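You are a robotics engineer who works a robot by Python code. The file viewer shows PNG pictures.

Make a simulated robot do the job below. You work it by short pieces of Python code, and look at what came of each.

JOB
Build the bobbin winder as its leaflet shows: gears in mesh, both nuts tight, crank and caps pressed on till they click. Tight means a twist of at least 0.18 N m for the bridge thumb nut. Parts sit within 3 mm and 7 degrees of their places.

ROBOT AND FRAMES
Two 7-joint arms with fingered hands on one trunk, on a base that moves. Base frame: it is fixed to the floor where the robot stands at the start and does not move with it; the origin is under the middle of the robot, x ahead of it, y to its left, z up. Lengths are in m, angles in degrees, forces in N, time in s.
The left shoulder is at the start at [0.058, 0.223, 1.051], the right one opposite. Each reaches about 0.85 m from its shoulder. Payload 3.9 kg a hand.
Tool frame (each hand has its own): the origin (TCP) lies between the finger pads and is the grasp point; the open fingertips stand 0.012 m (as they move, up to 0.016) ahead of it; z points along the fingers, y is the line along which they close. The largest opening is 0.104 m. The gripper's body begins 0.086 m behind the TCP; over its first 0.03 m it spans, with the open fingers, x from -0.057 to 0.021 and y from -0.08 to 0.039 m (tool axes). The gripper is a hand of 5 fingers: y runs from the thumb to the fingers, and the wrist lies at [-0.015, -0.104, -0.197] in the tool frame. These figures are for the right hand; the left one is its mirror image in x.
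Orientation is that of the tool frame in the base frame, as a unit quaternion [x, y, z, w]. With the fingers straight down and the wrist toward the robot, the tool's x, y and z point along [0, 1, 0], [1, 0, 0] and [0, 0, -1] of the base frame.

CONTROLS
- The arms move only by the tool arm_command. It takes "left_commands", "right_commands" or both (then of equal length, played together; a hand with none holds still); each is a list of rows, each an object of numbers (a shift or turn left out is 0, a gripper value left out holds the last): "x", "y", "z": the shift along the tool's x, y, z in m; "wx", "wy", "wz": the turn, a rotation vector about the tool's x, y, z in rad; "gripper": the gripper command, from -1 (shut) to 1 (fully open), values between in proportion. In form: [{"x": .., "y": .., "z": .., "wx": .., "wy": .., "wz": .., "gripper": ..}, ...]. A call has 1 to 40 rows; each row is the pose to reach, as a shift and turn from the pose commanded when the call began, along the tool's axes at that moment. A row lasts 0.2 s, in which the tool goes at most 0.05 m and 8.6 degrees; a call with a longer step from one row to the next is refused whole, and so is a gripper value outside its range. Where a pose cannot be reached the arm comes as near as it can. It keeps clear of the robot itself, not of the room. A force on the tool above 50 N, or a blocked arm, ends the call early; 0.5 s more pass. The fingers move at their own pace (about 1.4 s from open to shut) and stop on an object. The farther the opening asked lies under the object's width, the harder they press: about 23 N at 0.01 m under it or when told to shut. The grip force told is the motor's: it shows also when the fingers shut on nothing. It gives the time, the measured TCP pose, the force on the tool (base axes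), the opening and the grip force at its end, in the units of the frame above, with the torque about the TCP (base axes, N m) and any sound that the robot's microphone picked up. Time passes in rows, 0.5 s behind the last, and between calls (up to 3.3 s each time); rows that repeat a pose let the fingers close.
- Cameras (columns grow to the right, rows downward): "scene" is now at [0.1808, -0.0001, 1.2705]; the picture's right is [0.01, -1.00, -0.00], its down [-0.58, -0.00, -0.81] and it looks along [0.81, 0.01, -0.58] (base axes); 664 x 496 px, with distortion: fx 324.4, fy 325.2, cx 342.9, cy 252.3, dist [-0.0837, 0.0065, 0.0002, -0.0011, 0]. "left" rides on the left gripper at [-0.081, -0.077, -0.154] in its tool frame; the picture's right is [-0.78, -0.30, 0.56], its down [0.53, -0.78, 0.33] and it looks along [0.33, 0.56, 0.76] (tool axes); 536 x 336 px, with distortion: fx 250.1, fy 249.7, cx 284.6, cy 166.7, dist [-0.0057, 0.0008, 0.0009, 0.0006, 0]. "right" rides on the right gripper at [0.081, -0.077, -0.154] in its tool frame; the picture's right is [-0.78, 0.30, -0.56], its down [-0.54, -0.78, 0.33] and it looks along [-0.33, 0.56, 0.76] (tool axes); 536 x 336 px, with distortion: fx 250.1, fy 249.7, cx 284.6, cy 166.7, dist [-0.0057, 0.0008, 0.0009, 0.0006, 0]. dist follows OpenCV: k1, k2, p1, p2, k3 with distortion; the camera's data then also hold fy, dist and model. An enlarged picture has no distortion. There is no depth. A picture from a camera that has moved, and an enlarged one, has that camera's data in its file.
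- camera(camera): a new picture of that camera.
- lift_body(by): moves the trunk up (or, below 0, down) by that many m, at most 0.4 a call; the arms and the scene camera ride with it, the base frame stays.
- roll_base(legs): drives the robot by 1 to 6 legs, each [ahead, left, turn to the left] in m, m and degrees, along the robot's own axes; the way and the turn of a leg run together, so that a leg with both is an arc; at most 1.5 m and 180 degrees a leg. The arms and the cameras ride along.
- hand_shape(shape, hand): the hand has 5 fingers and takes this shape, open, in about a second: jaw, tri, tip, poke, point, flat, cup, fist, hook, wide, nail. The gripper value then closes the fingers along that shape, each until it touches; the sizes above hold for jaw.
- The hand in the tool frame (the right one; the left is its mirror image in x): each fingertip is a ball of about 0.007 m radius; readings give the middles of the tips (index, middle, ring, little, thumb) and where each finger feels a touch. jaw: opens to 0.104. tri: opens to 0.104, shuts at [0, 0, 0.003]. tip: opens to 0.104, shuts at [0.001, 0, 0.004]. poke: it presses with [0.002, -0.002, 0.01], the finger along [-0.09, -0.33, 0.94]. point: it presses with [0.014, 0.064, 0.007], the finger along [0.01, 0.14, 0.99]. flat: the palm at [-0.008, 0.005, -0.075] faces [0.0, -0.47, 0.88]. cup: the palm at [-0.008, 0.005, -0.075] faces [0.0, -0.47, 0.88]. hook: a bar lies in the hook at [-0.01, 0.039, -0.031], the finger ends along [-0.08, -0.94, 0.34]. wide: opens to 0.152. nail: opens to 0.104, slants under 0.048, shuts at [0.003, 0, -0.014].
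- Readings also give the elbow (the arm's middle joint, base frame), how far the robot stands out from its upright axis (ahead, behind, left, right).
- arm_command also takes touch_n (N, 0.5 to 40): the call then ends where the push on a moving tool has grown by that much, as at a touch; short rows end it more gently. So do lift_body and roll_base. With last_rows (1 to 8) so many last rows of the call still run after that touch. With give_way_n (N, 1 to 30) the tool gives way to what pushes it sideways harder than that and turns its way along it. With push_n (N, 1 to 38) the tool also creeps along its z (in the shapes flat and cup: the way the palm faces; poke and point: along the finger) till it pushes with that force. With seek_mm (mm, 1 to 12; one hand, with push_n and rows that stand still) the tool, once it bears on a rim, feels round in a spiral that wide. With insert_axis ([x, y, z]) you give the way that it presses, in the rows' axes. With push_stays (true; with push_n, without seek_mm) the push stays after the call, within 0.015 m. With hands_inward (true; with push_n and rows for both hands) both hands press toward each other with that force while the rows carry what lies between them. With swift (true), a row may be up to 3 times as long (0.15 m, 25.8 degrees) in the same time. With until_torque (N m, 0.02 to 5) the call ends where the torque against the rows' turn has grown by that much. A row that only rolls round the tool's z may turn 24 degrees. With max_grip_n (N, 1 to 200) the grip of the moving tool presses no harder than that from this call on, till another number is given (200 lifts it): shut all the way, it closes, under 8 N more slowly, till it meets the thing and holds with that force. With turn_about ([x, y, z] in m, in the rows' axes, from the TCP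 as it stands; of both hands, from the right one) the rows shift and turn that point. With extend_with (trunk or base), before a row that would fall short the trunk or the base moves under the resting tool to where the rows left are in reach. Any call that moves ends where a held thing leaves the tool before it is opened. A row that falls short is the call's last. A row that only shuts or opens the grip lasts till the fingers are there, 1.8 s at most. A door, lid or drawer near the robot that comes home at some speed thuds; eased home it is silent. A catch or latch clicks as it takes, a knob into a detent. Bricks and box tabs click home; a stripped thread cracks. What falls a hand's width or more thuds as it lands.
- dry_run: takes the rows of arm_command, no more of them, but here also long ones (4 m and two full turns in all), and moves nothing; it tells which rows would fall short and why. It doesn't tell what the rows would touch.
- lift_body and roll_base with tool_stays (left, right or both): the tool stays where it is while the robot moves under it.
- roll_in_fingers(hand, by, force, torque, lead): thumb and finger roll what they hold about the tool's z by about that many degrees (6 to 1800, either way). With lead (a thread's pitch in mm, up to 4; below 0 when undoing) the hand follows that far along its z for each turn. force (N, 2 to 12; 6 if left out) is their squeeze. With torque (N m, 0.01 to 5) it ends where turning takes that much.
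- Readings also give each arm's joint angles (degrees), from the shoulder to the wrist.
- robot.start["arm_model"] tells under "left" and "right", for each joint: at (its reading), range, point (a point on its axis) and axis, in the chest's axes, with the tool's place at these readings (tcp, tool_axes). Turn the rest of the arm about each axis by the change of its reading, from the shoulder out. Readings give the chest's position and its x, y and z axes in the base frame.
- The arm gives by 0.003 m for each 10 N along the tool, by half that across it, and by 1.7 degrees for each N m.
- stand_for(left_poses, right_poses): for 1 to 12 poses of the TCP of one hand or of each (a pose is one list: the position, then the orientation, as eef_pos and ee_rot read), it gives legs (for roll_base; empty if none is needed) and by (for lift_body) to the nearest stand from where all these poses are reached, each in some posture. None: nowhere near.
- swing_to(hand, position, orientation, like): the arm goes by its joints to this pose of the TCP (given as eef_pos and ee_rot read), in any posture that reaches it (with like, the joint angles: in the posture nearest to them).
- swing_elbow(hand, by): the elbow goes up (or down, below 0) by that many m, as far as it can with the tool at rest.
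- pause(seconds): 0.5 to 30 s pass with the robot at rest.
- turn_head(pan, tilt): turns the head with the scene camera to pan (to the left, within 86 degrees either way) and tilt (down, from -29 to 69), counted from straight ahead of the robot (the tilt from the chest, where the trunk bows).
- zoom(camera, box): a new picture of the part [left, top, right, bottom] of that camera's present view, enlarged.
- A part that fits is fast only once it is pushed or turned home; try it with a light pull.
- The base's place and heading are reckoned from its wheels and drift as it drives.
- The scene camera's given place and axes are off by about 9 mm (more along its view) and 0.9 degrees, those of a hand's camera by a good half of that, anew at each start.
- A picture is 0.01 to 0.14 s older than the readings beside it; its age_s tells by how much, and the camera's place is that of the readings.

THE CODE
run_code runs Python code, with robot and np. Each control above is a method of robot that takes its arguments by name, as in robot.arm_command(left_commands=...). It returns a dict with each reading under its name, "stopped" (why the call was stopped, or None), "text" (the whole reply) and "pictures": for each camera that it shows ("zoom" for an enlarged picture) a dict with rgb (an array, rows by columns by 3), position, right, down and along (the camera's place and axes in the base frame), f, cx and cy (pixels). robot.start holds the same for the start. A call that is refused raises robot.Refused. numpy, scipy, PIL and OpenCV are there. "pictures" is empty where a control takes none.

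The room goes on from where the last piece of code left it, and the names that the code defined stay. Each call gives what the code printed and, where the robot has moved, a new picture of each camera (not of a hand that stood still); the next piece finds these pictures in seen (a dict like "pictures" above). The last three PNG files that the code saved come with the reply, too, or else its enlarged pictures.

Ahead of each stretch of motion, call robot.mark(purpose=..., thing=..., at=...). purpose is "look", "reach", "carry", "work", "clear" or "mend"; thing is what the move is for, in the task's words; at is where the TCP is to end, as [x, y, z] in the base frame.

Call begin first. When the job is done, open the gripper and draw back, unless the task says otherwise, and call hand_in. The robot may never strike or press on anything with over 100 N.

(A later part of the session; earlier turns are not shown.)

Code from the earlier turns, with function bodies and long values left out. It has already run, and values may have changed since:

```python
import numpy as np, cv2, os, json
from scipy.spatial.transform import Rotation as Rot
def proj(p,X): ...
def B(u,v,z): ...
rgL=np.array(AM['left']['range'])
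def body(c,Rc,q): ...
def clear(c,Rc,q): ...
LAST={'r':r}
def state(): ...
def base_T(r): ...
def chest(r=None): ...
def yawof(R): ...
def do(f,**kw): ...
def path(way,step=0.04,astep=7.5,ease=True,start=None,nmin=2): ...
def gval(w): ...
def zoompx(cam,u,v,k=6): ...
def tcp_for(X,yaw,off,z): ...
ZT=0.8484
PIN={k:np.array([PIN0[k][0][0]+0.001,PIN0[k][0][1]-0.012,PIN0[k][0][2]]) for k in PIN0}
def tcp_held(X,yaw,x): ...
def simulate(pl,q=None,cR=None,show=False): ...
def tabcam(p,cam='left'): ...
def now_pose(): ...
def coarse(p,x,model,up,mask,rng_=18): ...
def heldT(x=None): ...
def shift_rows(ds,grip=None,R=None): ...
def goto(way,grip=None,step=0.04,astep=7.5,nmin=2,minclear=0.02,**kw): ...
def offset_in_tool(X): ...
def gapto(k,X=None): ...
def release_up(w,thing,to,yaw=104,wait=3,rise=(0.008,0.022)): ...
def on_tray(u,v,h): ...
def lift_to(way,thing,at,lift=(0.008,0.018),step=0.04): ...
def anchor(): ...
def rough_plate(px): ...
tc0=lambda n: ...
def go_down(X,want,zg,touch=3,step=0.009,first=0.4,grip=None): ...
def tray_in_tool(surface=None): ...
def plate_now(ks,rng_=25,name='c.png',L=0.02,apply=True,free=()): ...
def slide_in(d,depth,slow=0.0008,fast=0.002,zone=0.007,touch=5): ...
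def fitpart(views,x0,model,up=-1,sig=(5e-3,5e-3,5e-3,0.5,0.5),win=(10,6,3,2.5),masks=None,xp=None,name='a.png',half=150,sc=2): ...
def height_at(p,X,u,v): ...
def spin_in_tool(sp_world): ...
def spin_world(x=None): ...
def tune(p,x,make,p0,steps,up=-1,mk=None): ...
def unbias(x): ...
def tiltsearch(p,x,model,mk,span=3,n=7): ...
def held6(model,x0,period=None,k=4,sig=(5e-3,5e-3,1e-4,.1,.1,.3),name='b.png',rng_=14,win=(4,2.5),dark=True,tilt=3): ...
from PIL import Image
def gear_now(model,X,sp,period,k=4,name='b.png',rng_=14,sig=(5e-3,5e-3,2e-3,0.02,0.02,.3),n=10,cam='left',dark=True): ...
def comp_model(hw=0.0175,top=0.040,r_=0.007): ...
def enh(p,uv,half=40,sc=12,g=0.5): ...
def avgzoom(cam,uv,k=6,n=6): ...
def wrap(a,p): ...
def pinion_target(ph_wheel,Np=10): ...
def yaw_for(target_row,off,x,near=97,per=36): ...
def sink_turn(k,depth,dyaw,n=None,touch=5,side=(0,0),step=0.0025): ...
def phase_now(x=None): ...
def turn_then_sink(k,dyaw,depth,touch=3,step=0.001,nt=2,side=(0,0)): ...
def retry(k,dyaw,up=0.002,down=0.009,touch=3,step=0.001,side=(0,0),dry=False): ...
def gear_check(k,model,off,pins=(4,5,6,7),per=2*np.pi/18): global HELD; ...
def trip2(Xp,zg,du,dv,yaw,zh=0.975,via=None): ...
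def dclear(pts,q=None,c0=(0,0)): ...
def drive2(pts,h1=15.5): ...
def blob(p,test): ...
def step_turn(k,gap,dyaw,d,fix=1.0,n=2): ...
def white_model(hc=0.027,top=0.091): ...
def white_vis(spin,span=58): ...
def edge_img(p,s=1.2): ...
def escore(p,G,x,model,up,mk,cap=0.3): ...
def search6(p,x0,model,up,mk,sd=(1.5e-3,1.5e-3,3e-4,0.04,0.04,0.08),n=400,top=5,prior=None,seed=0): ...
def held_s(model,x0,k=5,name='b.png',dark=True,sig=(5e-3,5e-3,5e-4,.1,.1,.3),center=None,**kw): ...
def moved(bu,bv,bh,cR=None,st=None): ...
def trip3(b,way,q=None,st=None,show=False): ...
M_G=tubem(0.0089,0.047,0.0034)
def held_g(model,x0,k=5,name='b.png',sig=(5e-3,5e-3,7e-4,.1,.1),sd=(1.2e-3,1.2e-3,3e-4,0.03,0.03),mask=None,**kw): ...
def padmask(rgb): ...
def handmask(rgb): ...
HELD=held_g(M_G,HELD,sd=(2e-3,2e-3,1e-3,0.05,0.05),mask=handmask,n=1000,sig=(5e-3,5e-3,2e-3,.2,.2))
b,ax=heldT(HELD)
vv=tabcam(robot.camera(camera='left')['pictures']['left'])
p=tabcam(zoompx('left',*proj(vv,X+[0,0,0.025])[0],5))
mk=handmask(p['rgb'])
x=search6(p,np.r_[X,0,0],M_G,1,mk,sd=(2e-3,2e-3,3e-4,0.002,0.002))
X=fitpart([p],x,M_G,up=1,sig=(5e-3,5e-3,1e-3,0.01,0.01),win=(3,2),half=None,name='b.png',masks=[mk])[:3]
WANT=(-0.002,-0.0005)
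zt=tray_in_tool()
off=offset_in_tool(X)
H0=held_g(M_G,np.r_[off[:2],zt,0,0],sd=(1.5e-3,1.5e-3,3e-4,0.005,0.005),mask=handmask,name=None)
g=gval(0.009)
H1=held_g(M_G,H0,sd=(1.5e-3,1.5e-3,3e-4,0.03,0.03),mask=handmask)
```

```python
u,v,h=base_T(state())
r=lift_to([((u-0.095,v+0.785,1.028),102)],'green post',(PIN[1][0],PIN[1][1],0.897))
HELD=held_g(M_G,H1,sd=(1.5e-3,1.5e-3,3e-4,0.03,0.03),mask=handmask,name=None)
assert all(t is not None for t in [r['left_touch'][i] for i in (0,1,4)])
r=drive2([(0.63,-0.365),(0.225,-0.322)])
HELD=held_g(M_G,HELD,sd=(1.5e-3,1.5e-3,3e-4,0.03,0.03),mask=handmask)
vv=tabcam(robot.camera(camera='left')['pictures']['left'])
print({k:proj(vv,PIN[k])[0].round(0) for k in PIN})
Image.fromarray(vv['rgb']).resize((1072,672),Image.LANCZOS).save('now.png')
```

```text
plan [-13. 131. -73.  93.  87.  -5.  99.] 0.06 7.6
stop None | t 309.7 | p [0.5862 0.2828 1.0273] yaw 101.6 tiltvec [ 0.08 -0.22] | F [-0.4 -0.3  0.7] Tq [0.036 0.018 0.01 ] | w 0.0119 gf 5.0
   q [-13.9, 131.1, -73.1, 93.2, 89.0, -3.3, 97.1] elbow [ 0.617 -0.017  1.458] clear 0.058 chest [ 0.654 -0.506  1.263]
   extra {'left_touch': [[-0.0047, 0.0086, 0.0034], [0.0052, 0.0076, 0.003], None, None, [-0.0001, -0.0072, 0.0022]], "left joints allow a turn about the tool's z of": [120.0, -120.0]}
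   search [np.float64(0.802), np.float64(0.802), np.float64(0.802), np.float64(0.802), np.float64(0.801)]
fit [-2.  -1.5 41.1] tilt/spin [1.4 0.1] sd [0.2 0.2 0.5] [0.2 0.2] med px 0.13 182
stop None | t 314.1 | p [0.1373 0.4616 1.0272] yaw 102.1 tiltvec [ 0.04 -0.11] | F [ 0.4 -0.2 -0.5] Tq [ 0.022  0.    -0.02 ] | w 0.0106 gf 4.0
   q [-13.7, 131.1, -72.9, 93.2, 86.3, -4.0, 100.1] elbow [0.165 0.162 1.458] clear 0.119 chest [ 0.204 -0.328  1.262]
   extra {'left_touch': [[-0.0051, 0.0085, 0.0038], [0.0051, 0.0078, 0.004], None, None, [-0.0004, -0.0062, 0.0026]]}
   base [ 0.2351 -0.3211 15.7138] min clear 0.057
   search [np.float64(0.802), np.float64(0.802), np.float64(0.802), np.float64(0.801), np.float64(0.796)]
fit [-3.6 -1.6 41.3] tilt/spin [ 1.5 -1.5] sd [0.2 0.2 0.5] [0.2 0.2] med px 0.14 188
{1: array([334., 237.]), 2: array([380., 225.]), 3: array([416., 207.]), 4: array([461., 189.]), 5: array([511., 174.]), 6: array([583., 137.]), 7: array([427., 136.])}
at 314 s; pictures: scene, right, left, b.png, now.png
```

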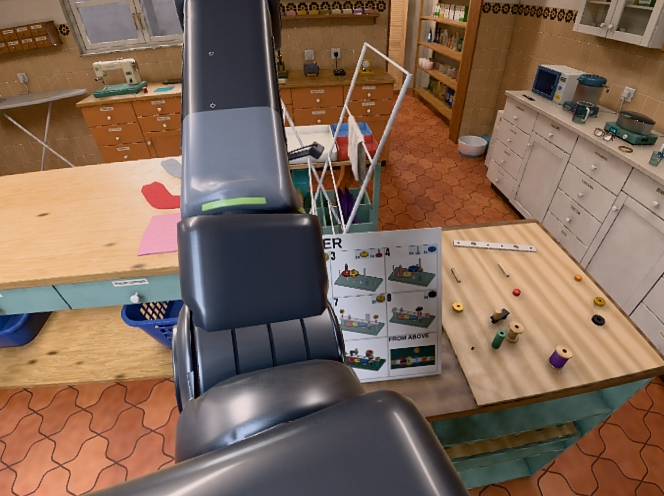

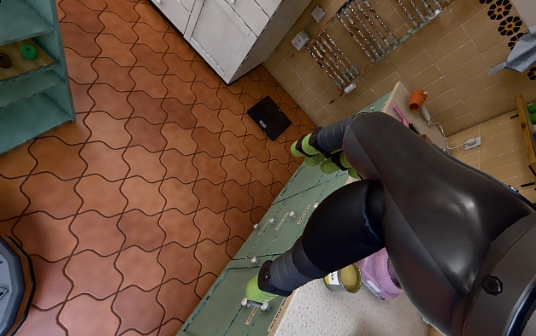

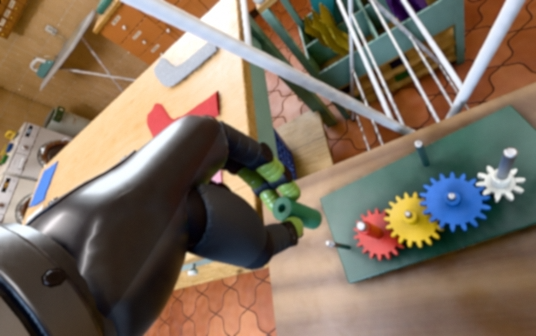

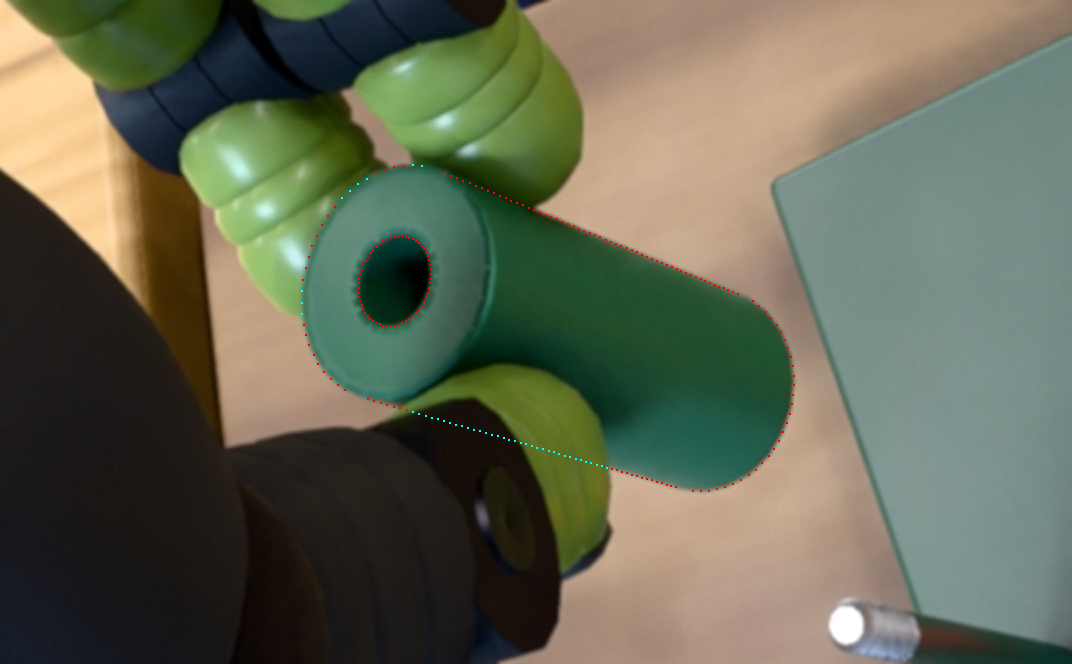

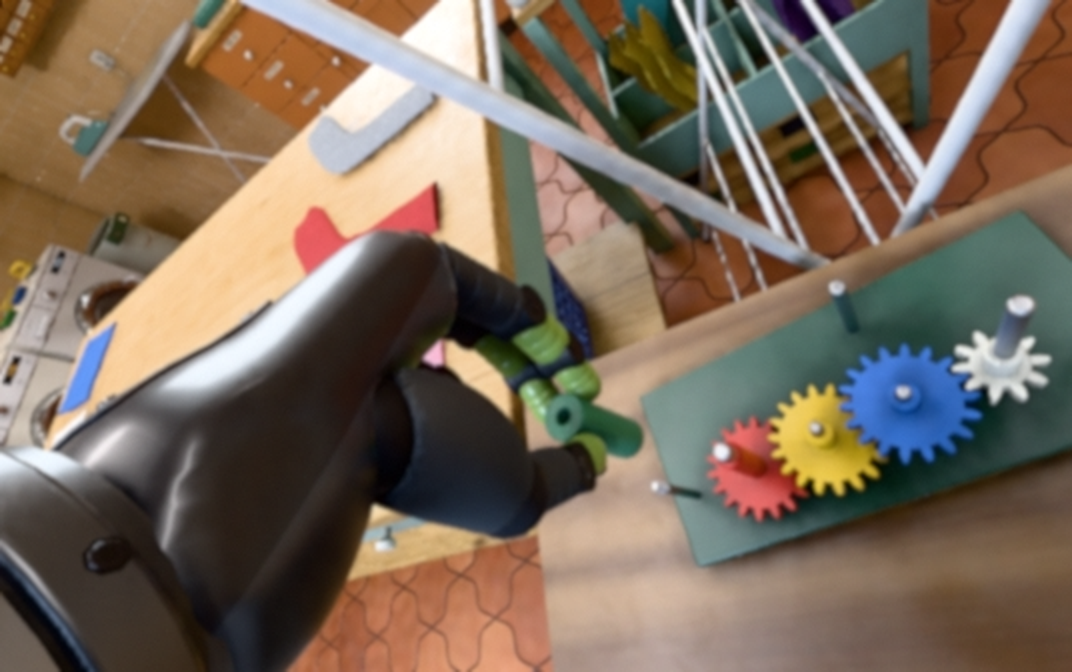

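```python
pz=zoompx('scene',472,348,6);Image.fromarray(pz['rgb']).save('a.png')
rough_plate({1:(328,243),3:(408,215),4:(451,196),7:(418,144)})
plate_now([1,3,4,7],L=0.005);anchor()
p1,R1=tcp_held(PIN[1]+[0,0,0.008],100,unbias(HELD));st=now_pose()
print(simulate(path([(p1,R1),(p1-[0,0,0.072],R1)],start=st),show=True))
```

```text
rough [0.2294 0.4649] 7.139534653995499
   plate [0.2296 0.4655 0.9099] row 7.13 tilt [-0.01  0.01] moved [ 0.1  0.5 -0. ] resid [ 0.  -0.3  0.3  0.2  0.1  0.4 -0.6 -0.3 -0.  -0.  -0.1  0.1] 
   reframed: base [ 0.2401 -0.3179 15.379 ] tcp [0.1469 0.4654 1.0272]
   [0.141 0.463 1.014] [ -5. 128. -74.  94.  71. -10. 109.] [0.14 0.17 1.45] 0.11
   [0.131 0.457 0.987] [  6. 123. -79.  95.  57. -17. 115.] [0.1  0.17 1.43] 0.088
   [0.129 0.456 0.959] [ 12. 119. -82.  94.  49. -20. 119.] [0.08 0.18 1.4 ] 0.072
   [0.129 0.456 0.93 ] [ 16. 115. -85.  92.  44. -22. 122.] [0.08 0.19 1.38] 0.06
   [0.129 0.456 0.909] [ 18. 112. -87.  90.  40. -23. 125.] [0.08 0.2  1.36] 0.052
   [0.129 0.456 0.898] [ 19. 110. -88.  89.  39. -23. 126.] [0.08 0.2  1.35] 0.047
(array([ 18.5377, 109.9281, -87.9058,  88.8009,  38.6539, -22.9656, 126.4158]), 0.047, np.float64(15.7))
at 314 s; pictures: a.png, c.png
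```

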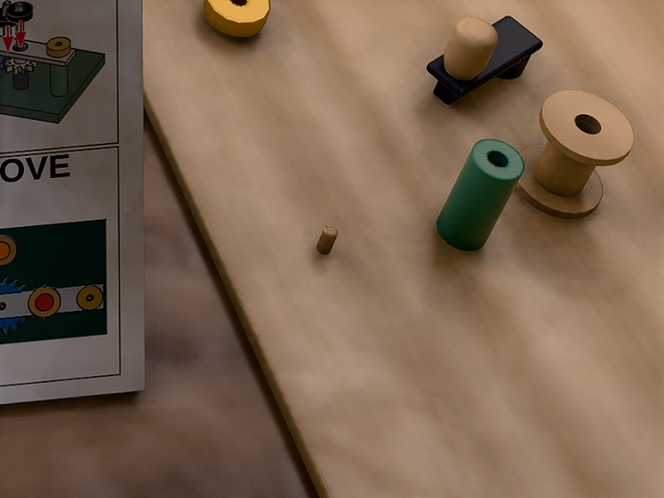

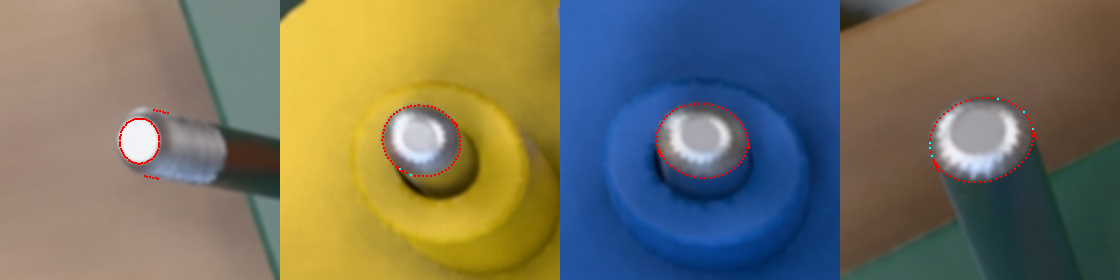

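```python
robot.mark(purpose='carry',thing='green post',at=list(B(PIN[1][0],PIN[1][1],0.897)))
r=goto([(p1,R1)],grip=gval(0.0055),step=0.02,nmin=3)
plate_now([3,4,7],L=0.005)
HELD=held_g(M_G,HELD,sd=(1.5e-3,1.5e-3,3e-4,0.03,0.03),mask=handmask)
d=gapto(1)
```

```text
plan: rows 6 q [ 10. 121. -81.  94.  51. -19. 118.] clear 0.077 max dq 9.3
stop None | t 315.6 | p [0.128  0.4549 0.9719] yaw 100.0 tiltvec [-1.12  1.2 ] | F [-0.5  0.4 -0.4] Tq [ 0.018 -0.013 -0.04 ] | w 0.0101 gf 11.1
   q [11.0, 120.9, -81.5, 94.5, 50.6, -18.9, 118.3] elbow [0.086 0.176 1.411] clear 0.076 chest [ 0.208 -0.324  1.262]
   extra {'left_touch': [[-0.0048, 0.0081, 0.0036], [0.0053, 0.0073, 0.003], None, None, [-0.0002, -0.0064, 0.0033]], "left joints allow a turn about the tool's z of": [120.0, -120.0]}
   plate [0.2381 0.4693 0.9099] row 6.77 tilt [-0.   -0.01] moved [-1.1  0.6  0. ] resid [ 0.1 -0.3  0.1  0.3 -0.2 -0.   0.  -0.  -0.  -0. ] 
   search [np.float64(0.784), np.float64(0.783), np.float64(0.783), np.float64(0.783), np.float64(0.781)]
fit [-2.5 -1.3 41.2] tilt/spin [ 1.8 -0.4] sd [0.2 0.2 0.5] [0.2 0.2] med px 0.14 182
   pin - part (mm) [ 0.89 -0.08 -8.4 ] lean [0.9 0.4]
at 316 s; pictures: scene, left, c.png, b.png
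```

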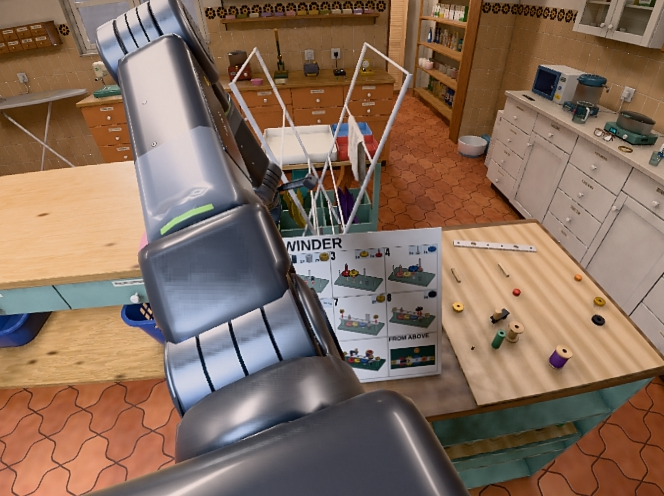

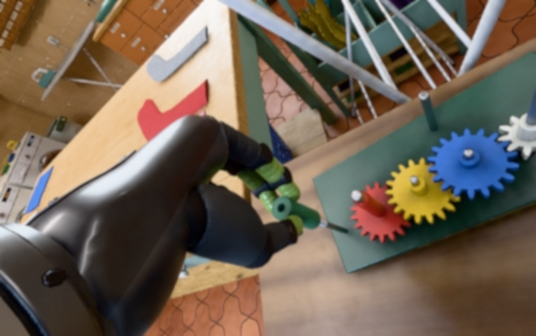

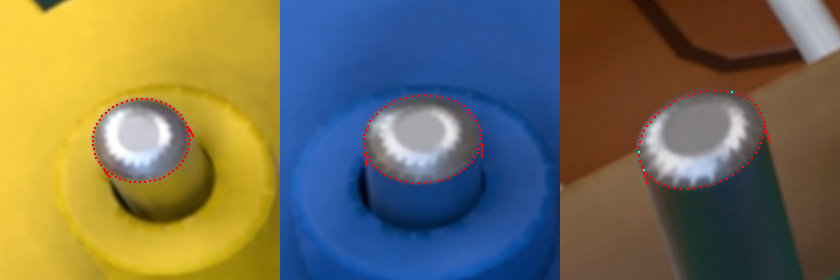

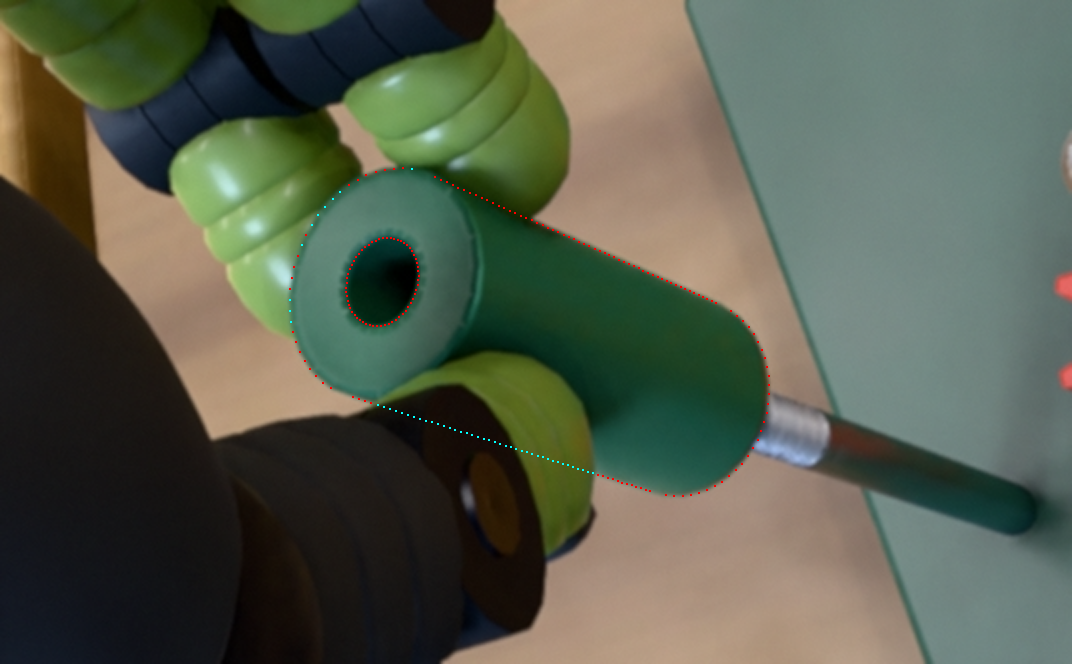

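```python
BIAS=np.radians([-0.2,0.1])
plate_now(['f1',3,4,7],L=0.005,name=None);d=gapto(1)
r=step_turn(1,0.002,0,d)
plate_now(['f1',3,4,7],L=0.005,name=None)
HELD=held_g(M_G,HELD,sd=(1e-3,1e-3,3e-4,0.02,0.02),mask=handmask)
d=gapto(1)
```

```text
plate [0.2381 0.4693 0.91  ] row 6.79 tilt [-0.02  0.01] moved [-0.  -0.   0.1] resid [ 0.1 -0.2  0.  -0.2  0.1  0.2 -0.2 -0.   0.1  0.  -0.1  0.1] 
   pin - part (mm) [ 0.89 -0.15 -8.28] lean [0.3 0.8]
stop None | t 316.3 | p [0.128  0.4527 0.9642] yaw 100.0 tiltvec [-0.97  1.85] | F [-0.7  0.3  0.1] Tq [ 0.027  0.013 -0.01 ] | w 0.0103 gf 10.3
   q [14.2, 120.0, -83.1, 95.0, 46.9, -20.8, 120.4] elbow [0.08  0.18  1.404] clear 0.07 chest [ 0.208 -0.324  1.262]
   extra {'left_touch': [[-0.0062, 0.0067, 0.0032], [0.0054, 0.0073, 0.0031], None, None, [-0.0003, -0.0071, 0.0026]], "left joints allow a turn about the tool's z of": [120.0, -130.0]}
   plate [0.239  0.4682 0.9109] row 6.75 tilt [0.03 0.02] moved [ 0.9 -1.1  0.9] resid [ 0.2 -0.2 -0.1 -0.3  0.2  0.  -0.1  0.5  1.3 -0.1  0.2  0.1] 
   search [np.float64(0.785), np.float64(0.784), np.float64(0.782), np.float64(0.777), np.float64(0.777)]
fit [-2.9 -1.2 41.2] tilt/spin [ 1.9 -0.9] sd [0.2 0.2 0.5] [0.2 0.2] med px 0.16 181
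   pin - part (mm) [ 0.25  0.23 -2.4 ] lean [-0.3  0. ]
at 316 s; pictures: scene, left, b.png
```

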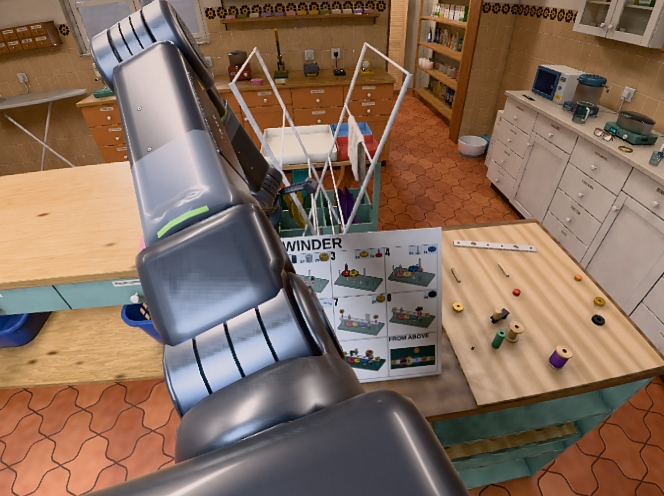

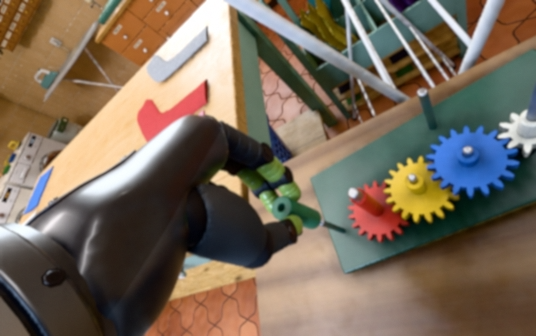

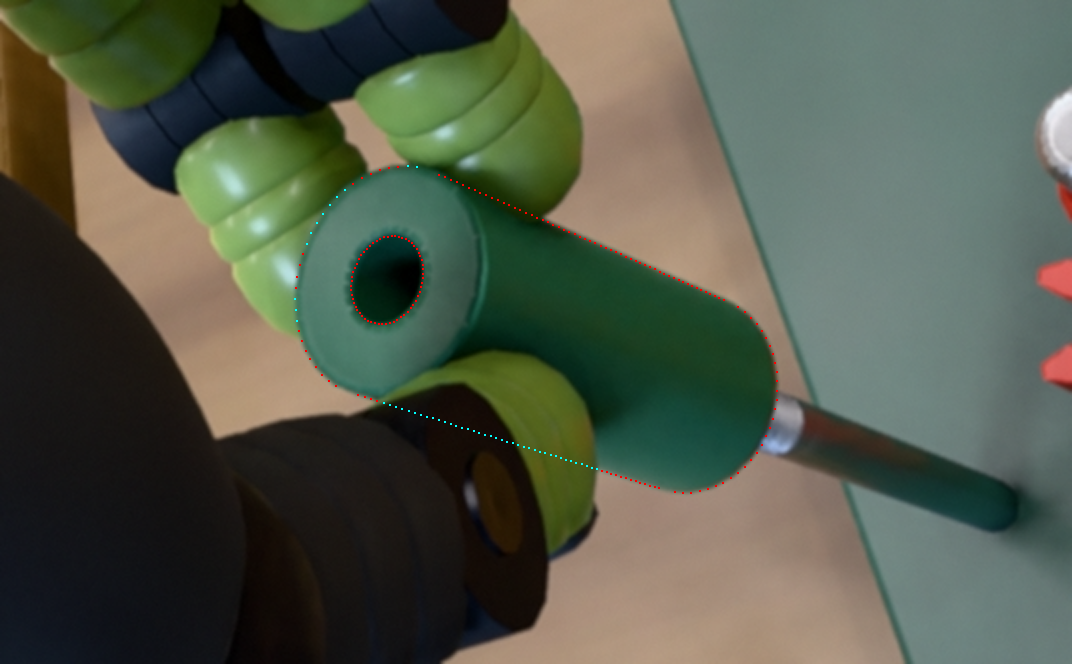

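```python
r=slide_in(d,0.0645,fast=0.003,touch=4)
plate_now([3,4,7],L=0.005,name=None)
HELD=held_g(M_G,HELD,sd=(1e-3,1e-3,5e-4,0.02,0.02),mask=handmask)
d=gapto(1)
```

```text
stop None | t 322.5 | p [0.1284 0.4539 0.8964] yaw 100.1 tiltvec [-0.98  1.85] | F [-0.   0.2 -0.1] Tq [ 0.049 -0.009 -0.01 ] | w 0.0103 gf 11.1
   q [22.0, 109.8, -90.4, 89.5, 35.8, -24.1, 128.2] elbow [0.074 0.198 1.35 ] clear 0.043 chest [ 0.208 -0.324  1.262]
   extra {'left_touch': [[-0.0063, 0.0063, 0.003], [0.0064, 0.008, 0.0032], None, None, [-0.0004, -0.0065, 0.003]], "left joints allow a turn about the tool's z of": [100.0, -120.0]}
   plate [0.2377 0.4675 0.9101] row 6.85 tilt [ 0.06 -0.04] moved [-1.3 -0.7 -0.8] resid [-0.3 -0.5  0.4  0.1 -0.1  0.3  0.3  0.2  0.4 -0.2] 
   search [np.float64(0.598), np.float64(0.596), np.float64(0.593), np.float64(0.593), np.float64(0.591)]
fit [-3.3 -2.1 41.1] tilt/spin [ 2.9 -1.4] sd [0.2 0.2 0.5] [0.2 0.2] med px 0.35 181
   pin - part (mm) [-1.08  0.36 65.43] lean [-1.1  1.1]
at 322 s; pictures: scene, left, b.png
```

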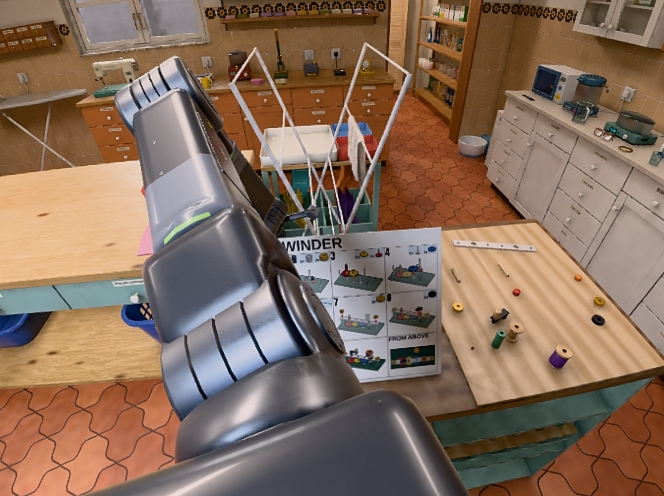

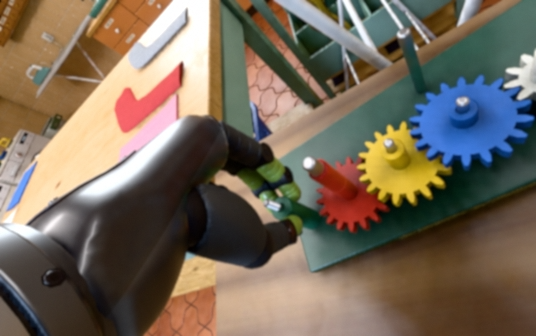

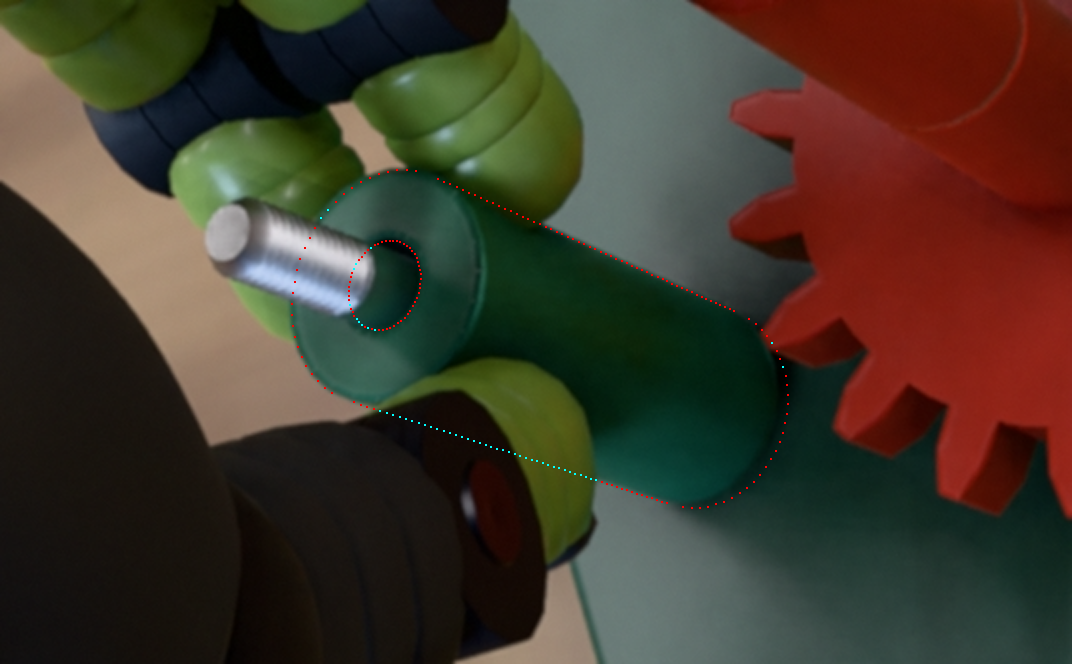

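```python
r=release_up(0.032,'green post',(0.122,0.456,0.997),yaw=104,wait=3,rise=(0.008,0.024,0.045))
def chain(steps,q=None,show=False):
    """steps: ('b',(u,v,h)) drives and ('a',way) arm moves, simulated one after the other"""
    q=np.array(state()['left_joint angles'] if q is None else q,float);b=np.array(base_T(state()));cR=chest();st=now_pose()
    for kind,x in steps:
        if kind=='b':
            m=9
            for s in np.linspace(0,1,14):
                bb=b+(np.array(x)-b)*s;Rz=Rot.from_rotvec([0,0,np.radians(bb[2]-b[2])]).as_matrix();o=np.r_[b[:2],0];n=np.r_[bb[:2],0]
                c2=(n+Rz@(cR[0]-o),Rz@cR[1]);s2=(n+Rz@(st[0]-o),Rz@st[1]);m=min(m,min(clear(*c2,q).values()))
            cR,st,b=c2,s2,np.array(x,float);print('  drive',np.round(x,3),'tcp',st[0].round(3),round(yawof(st[1])),'clear',m)
        else:
            pl=path(x,start=st);q,m,mx=simulate(pl,q,cR,show);st=pl[-1];mg=np.minimum(q-rgL[:,0],rgL[:,1]-q).min()
            print('  arm rows',len(pl),'q',q.round(0),'elbow',body(*cR,q)[3][3].round(2),'clear',m,'margin %.0f'%mg,'dq',mx)
for cu,bu in ((0.08,0.266),(0.0,0.346),(0.04,0.306)):
  print(cu)
  chain([('b',(0.64,-0.365,15.5)),('b',(0.69,-0.50,15.5)),('a',[((0.60,0.16,0.975),85),((0.60,0.123,0.94),80),((0.60,0.123,0.89),80)]),
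       ('a',[((0.60,0.123,0.92),80),((0.69+cu,0.30,1.025),52)]),('b',(0.60,-0.365,15.5)),('b',(bu,-0.322,15.5)),('a',[((0.346,0.481,0.97),52),((0.346,0.481,0.897),52)]),
       ('a',[((0.346,0.481,0.99),52),((bu-0.11,0.46,1.0),102)])])
```

```text
plan [  4. 125. -79.  95.  65. -15. 112.] 0.043 11.7
stop None | t 325.7 | p [0.1238 0.455  0.9975] yaw 104.1 tiltvec [0.03 0.25] | F [ 0.  -0.1 -0.2] Tq [-0.004  0.009 -0.01 ] | w 0.0335 gf 0.0
   q [4.0, 125.3, -78.9, 94.9, 63.2, -15.2, 113.8] elbow [0.11  0.17  1.435] clear 0.094 chest [ 0.209 -0.325  1.262]
   extra {"left joints allow a turn about the tool's z of": [120.0, -120.0]}
0.08
  drive [ 0.64  -0.365 15.5  ] tcp [0.523 0.408 0.996] 104 clear 0.061
  drive [ 0.69 -0.5  15.5 ] tcp [0.573 0.273 0.996] 104 clear 0.039
  arm rows 8 q [  52.  122. -116.  119.    4.  -34.  129.] elbow [ 0.44 -0.04  1.35] clear 0.05 margin 25 dq 11.9
  arm rows 11 q [-17. 123. -52.  79.  23.  15. 122.] elbow [0.62 0.01 1.42] clear 0.069 margin 24 dq 11.1
  drive [ 0.6   -0.365 15.5  ] tcp [0.68  0.435 1.025] 52 clear 0.166
  drive [ 0.266 -0.322 15.5  ] tcp [0.346 0.478 1.025] 52 clear 0.104
  arm rows 6 q [-33. 105. -32.  70.  17.   6. 118.] elbow [0.18 0.22 1.31] clear 0.084 margin 33 dq 4.8
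  arm rows 11 q [-13. 127. -74.  93.  41.  -5. 144.] elbow [0.18 0.17 1.44] clear 0.097 margin 20 dq 7.4
0.0
  drive [ 0.64  -0.365 15.5  ] tcp [0.523 0.408 0.996] 104 clear 0.061
  drive [ 0.69 -0.5  15.5 ] tcp [0.573 0.273 0.996] 104 clear 0.039
  arm rows 8 q [  52.  122. -116.  119.    4.  -34.  129.] elbow [ 0.44 -0.04  1.35] clear 0.05 margin 25 dq 11.9
  arm rows 9 q [  5. 121. -70.  80.  14.  17. 120.] elbow [ 0.55 -0.    1.41] clear 0.069 margin 26 dq 10.5
  drive [ 0.6   -0.365 15.5  ] tcp [0.6   0.435 1.025] 52 clear 0.111
  drive [ 0.346 -0.322 15.5  ] tcp [0.346 0.478 1.025] 52 clear 0.1
  arm rows 6 q [ 15. 102. -77.  71.  14.  10. 111.] elbow [0.2  0.21 1.31] clear 0.079 margin 45 dq 4.1
  arm rows 11 q [-14. 127. -74.  93.  38.  -4. 148.] elbow [0.27 0.17 1.44] clear 0.092 margin 20 dq 6.7
0.04
  drive [ 0.64  -0.365 15.5  ] tcp [0.523 0.408 0.996] 104 clear 0.061
  drive [ 0.69 -0.5  15.5 ] tcp [0.573 0.273 0.996] 104 clear 0.039
  arm rows 8 q [  52.  122. -116.  119.    4.  -34.  129.] elbow [ 0.44 -0.04  1.35] clear 0.05 margin 25 dq 11.9
  arm rows 10 q [ -6. 121. -61.  80.  18.  16. 121.] elbow [0.58 0.   1.42] clear 0.069 margin 26 dq 9.8
  drive [ 0.6   -0.365 15.5  ] tcp [0.64  0.435 1.025] 52 clear 0.139
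  drive [ 0.306 -0.322 15.5  ] tcp [0.346 0.478 1.025] 52 clear 0.102
  arm rows 6 q [ -9. 102. -54.  71.  13.   8. 116.] elbow [0.19 0.22 1.31] clear 0.082 margin 45 dq 4.3
  arm rows 11 q [-13. 127. -74.  93.  40.  -5. 146.] elbow [0.23 0.17 1.44] clear 0.095 margin 20 dq 7.0
at 326 s; pictures: scene, left
```

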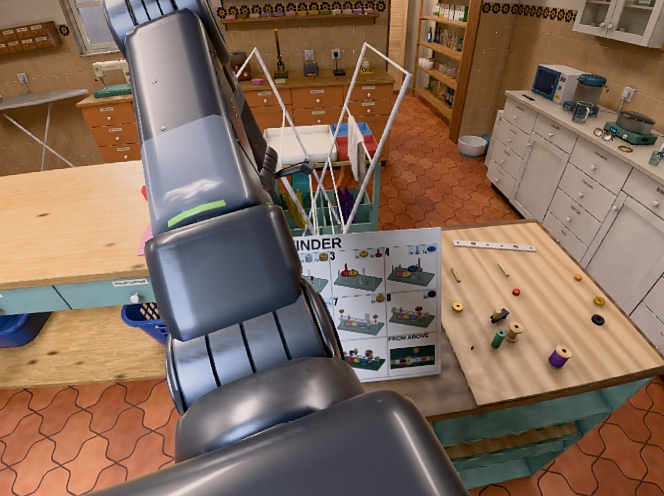

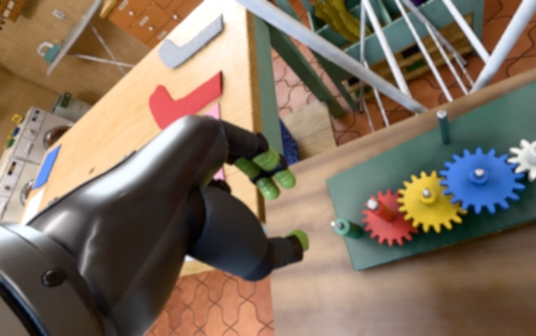

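```python
robot.mark(purpose='reach',thing='green post',at=list(B(0.600,0.123,0.935)))
r=drive2([(0.64,-0.365),(0.695,-0.50)])
r=goto([((0.598,0.165,0.972),86),(tcp_for((0.600,0.125,0),80,WANT,0.938),80)],grip=gval(0.033))
def tube_now(model,px,h,name='b.png',k=5,sd=(1.5e-3,1.5e-3,3e-4,0.001,0.001),mask=None,sigz=1e-3):
    X=on_tray(*px,h) if len(px)==2 else np.array(px,float);vv=tabcam(robot.camera(camera='left')['pictures']['left']);p=tabcam(zoompx('left',*proj(vv,X+[0,0,h/2])[0],k));mk=(mask or handmask)(p['rgb']);LAST['part']=p
    x=coarse(p,np.r_[X,0,0],model,1,mk,30);x=search6(p,x,model,1,mk,sd=sd,n=60,top=2)
    return fitpart([p],x,model,up=1,sig=(5e-3,5e-3,sigz,1e-3,1e-3),win=(3,2),half=None,name=name,masks=[mk],xp=np.r_[x[:2],X[2],0,0])[:3]
vv=tabcam(robot.camera(camera='left')['pictures']['left']);print(proj(vv,np.array([0.600,0.125,ZT+0.047])))
```

```text
stop None | t 329.8 | p [0.5745 0.2726 0.9968] yaw 104.9 tiltvec [-0.12  0.32] | F [ 0.1 -0.2 -0.4] Tq [ 0.009 -0.04  -0.01 ] | w 0.0335 gf 0.1
   q [4.0, 125.3, -78.9, 94.9, 63.2, -15.2, 113.8] elbow [ 0.559 -0.015  1.438] clear 0.047 chest [ 0.669 -0.505  1.262]
   base [ 0.6997 -0.4952 15.979 ] min clear 0.044
   plan: rows 7 q [  45.  129. -107.  122.   10.  -29.  124.] clear 0.05 max dq 11.3
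stop None | t 331.7 | p [0.5968 0.1254 0.9385] yaw 79.9 tiltvec [0.11 0.02] | F [-0.8  0.7  1. ] Tq [-0.018 -0.031 -0.01 ] | w 0.0346 gf 0.0
   q [45.9, 129.7, -107.5, 122.2, 10.8, -29.1, 122.0] elbow [ 0.434 -0.065  1.394] clear 0.069 chest [ 0.666 -0.505  1.263]
   extra {"left joints allow a turn about the tool's z of": [360.0, -120.0]}
[[315.5585 219.0916]]
at 332 s; pictures: scene, right, left
```

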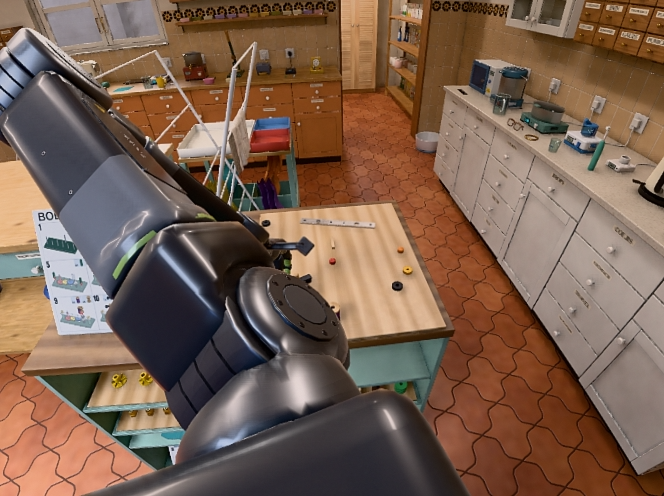

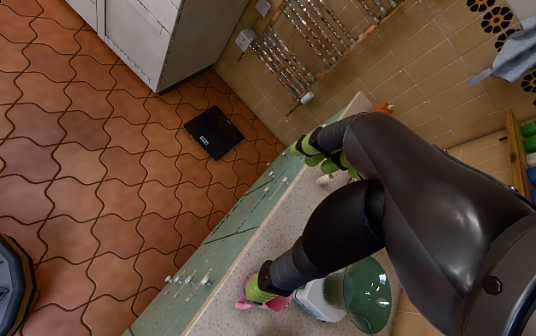

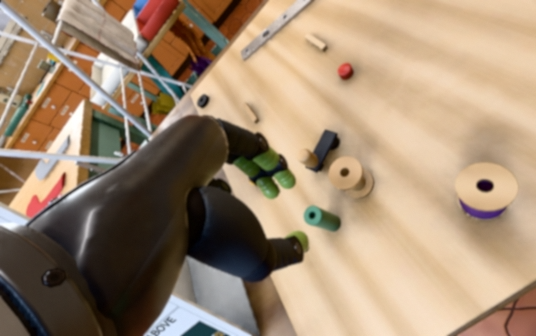

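```python
X=tube_now(M_G,(314,215),0.047,name=None);print(offset_in_tool(X))
robot.mark(purpose='reach',thing='green post',at=list(B(X[0],X[1],0.8895)))
r=go_down(X,WANT,0.8895,touch=None)
ZS=[];zt=tray_in_tool();off=offset_in_tool(X)
H0=held_g(M_G,np.r_[off[:2],zt,0,0],sd=(1.5e-3,1.5e-3,3e-4,0.005,0.005),mask=handmask);print(zt)
```

```text
search [np.float64(0.98), np.float64(0.98)]
fit [599.1 130.3 848.4] tilt/spin [ 0. -0.] sd [0.2 0.2 0.5] [0.1 0.1] med px 0.14 232
[-0.0028  0.0036  0.0913]
stop None | t 333.4 | p [0.5974 0.1281 0.8862] yaw 79.9 tiltvec [0.11 0.02] | F [ 0.   0.1 -0.1] Tq [-0.022 -0.022 -0.01 ] | w 0.0346 gf 0.1
   q [54.2, 122.0, -118.0, 116.7, 2.8, -32.3, 127.7] elbow [ 0.435 -0.043  1.349] clear 0.062 chest [ 0.667 -0.506  1.265]
   extra {"left joints allow a turn about the tool's z of": [360.0, -120.0]}
   search [np.float64(0.976), np.float64(0.976), np.float64(0.976), np.float64(0.975), np.float64(0.967)]
fit [-1.6  0.7 38.6] tilt/spin [-0.3  0.3] sd [0.2 0.2 0.4] [0.2 0.2] med px 0.14 227
0.03844889043569788
at 333 s; pictures: scene, left, b.png
```

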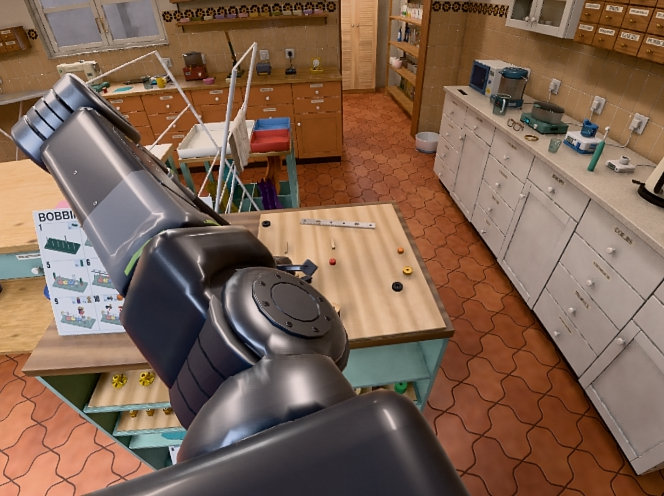

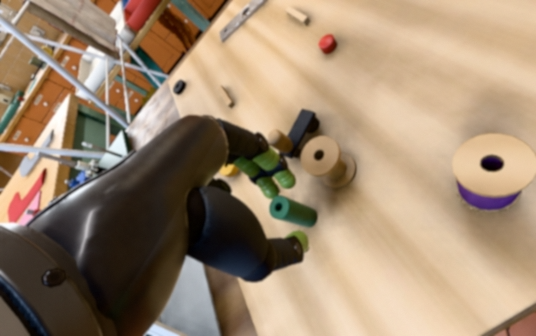

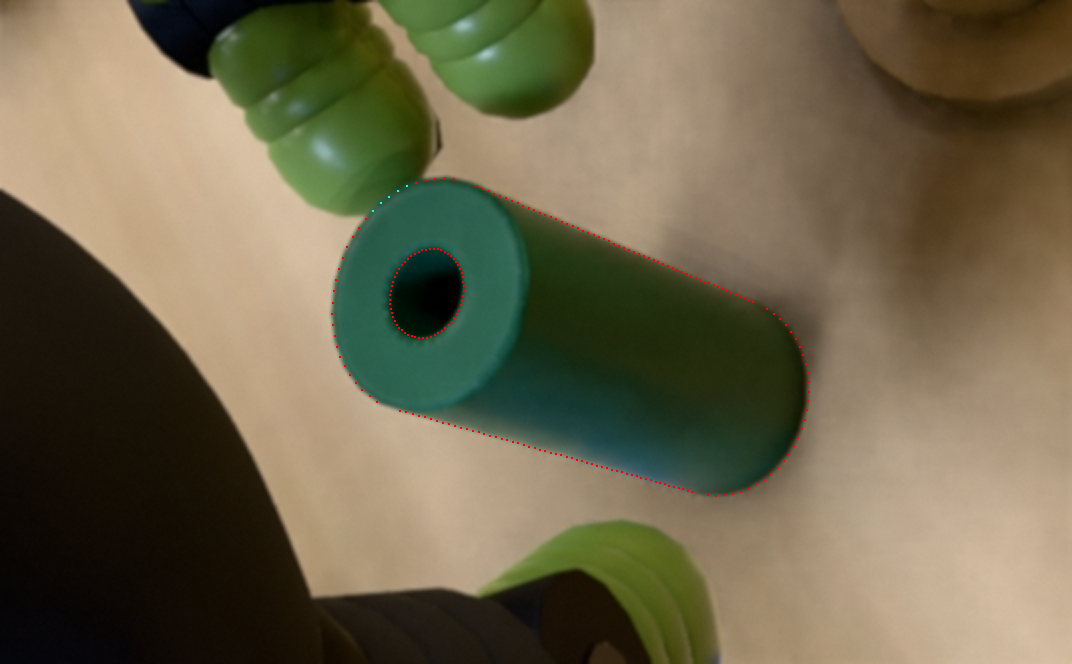

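```python
def close_on(w,row=None,force=14,n=3):
    row=dict(row or {});rows=([dict(row)] if row else [])+[dict(row,gripper=gval(w))]*n
    r=do('arm_command',left_commands=rows,max_grip_n=force);print('   tips',r['left_fingertips']);return r
r=close_on(0.0065,{'y':0.0012,'z':-0.0025})
H1=H0.copy();H1[:3]-=[0,0.0012,-0.0025]
H1=held_g(M_G,H1,sd=(1.5e-3,1.5e-3,5e-4,0.03,0.03),mask=handmask)
```

```text
stop None | t 335.2 | p [0.5973 0.1294 0.8894] yaw 79.9 tiltvec [0.11 0.02] | F [-0.6 -0.4  0.7] Tq [ 0.009 -0.018 -0.04 ] | w 0.0125 gf 9.9
   q [53.7, 122.2, -117.4, 116.9, 3.3, -32.1, 127.4] elbow [ 0.436 -0.039  1.353] clear 0.063 chest [ 0.667 -0.506  1.265]
   extra {'left_mean force': [-0.21, 0.26, 0.05], 'left_touch': [[-0.0043, 0.0084, 0.0025], [0.0051, 0.0079, 0.0044], None, None, [-0.0005, -0.0074, 0.0017]], 'right_mean force': [0.01, 0.12, -0.04], "left joints allow a turn about the tool's z of": [360.0, -120.0]}
   tips [[-0.0076, 0.013, 0.0039], [0.009, 0.0118, 0.0034], [0.0237, -0.0071, -0.0624], [0.0359, -0.0085, -0.0695], [-0.001, -0.0121, 0.002]]
   search [np.float64(0.77), np.float64(0.767), np.float64(0.76), np.float64(0.753), np.float64(0.752)]
fit [-0.8 -0.6 40.9] tilt/spin [1.5 1.7] sd [0.2 0.2 0.5] [0.2 0.2] med px 0.16 198
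at 335 s; pictures: scene, left, b.png
```

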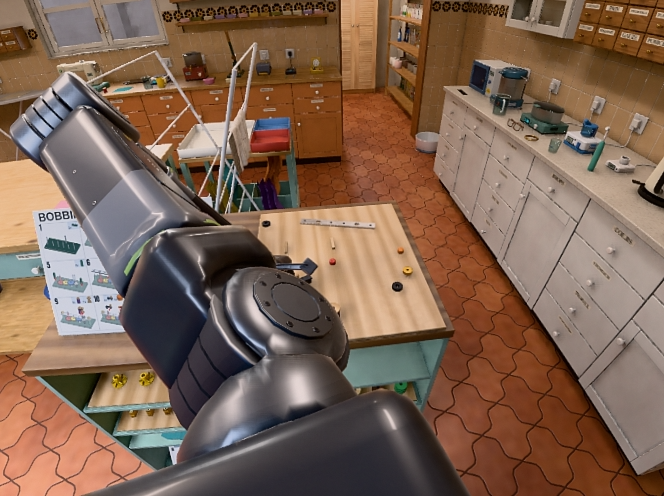

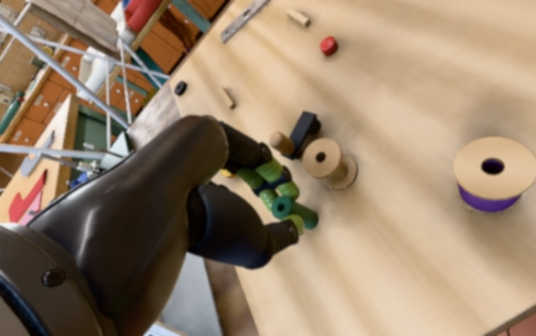

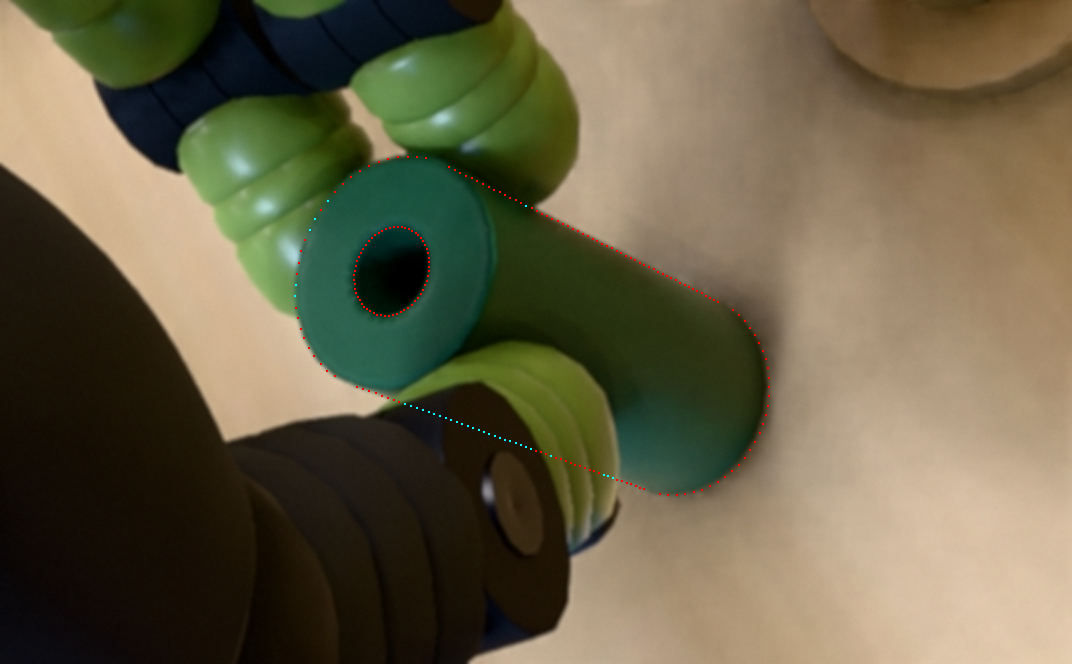

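```python
u,v,h=base_T(state());p0=now_pose()[0]
r=lift_to([((p0[0],p0[1]+0.004,0.95),78),((u-0.005,v+0.80,1.0),52)],'green post',(PIN[6][0],PIN[6][1],0.897))
HELD=held_g(M_G,H1,sd=(1.5e-3,1.5e-3,3e-4,0.03,0.03),mask=handmask,name=None)
assert all(t is not None for t in [r['left_touch'][i] for i in (0,1,4)])
u0,v0,_=base_T(state());print(dclear([(0.365-u0,-0.322-v0)]))
r=drive2([(0.365,-0.322)] if dclear([(0.365-u0,-0.322-v0)])>0.04 else [(0.62,-0.365),(0.365,-0.322)])
HELD=held_g(M_G,HELD,sd=(1.5e-3,1.5e-3,3e-4,0.03,0.03),mask=handmask)
vv=tabcam(robot.camera(camera='left')['pictures']['left'])
print({k:proj(vv,PIN[k])[0].round(0) for k in PIN})
Image.fromarray(vv['rgb']).resize((1072,672),Image.LANCZOS).save('now.png')
```

```text
plan [  5. 116. -69.  78.  13.  16. 119.] 0.065 10.2
stop None | t 337.9 | p [0.6946 0.3053 0.9977] yaw 52.2 tiltvec [ 0.33 -0.15] | F [-0.3  0.3 -0.4] Tq [0.009 0.027 0.   ] | w 0.012 gf 9.2
   q [4.3, 116.3, -69.0, 77.3, 15.7, 16.4, 116.7] elbow [0.556 0.01  1.39 ] clear 0.122 chest [ 0.669 -0.506  1.265]
   extra {'left_touch': [[-0.0046, 0.008, 0.0032], [0.0058, 0.0081, 0.0027], None, None, [-0.0006, -0.0063, 0.0023]], "left joints allow a turn about the tool's z of": [60.0, -60.0]}
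   search [np.float64(0.769), np.float64(0.769), np.float64(0.769), np.float64(0.768), np.float64(0.765)]
fit [-0.3 -0.6 40.8] tilt/spin [2.1 1.8] sd [0.2 0.2 0.5] [0.2 0.2] med px 0.17 199
0.055
stop None | t 340.8 | p [0.3609 0.4813 0.9978] yaw 51.8 tiltvec [-0.01 -0.11] | F [0.3 0.7 0.8] Tq [ 0.013 -0.027 -0.01 ] | w 0.0136 gf 10.0
   q [3.8, 116.4, -68.8, 77.2, 15.6, 16.3, 116.9] elbow [0.226 0.185 1.395] clear 0.113 chest [ 0.329 -0.327  1.264]
   extra {'left_touch': [[-0.0052, 0.0081, 0.0028], [0.0061, 0.0079, 0.0037], None, None, [0.0006, -0.0069, 0.0023]]}
   base [ 0.3591 -0.3195 15.579 ] min clear 0.055
   search [np.float64(0.65), np.float64(0.647), np.float64(0.646), np.float64(0.645), np.float64(0.644)]
fit [-1.5 -0.1 40.4] tilt/spin [ 0.8 -0.1] sd [0.2 0.2 0.5] [0.2 0.2] med px 0.21 155
{1: array([242., 484.]), 2: array([277., 415.]), 3: array([283., 375.]), 4: array([297., 329.]), 5: array([319., 286.]), 6: array([321., 241.]), 7: array([250., 300.])}
at 341 s; pictures: scene, right, left, b.png, now.png
```

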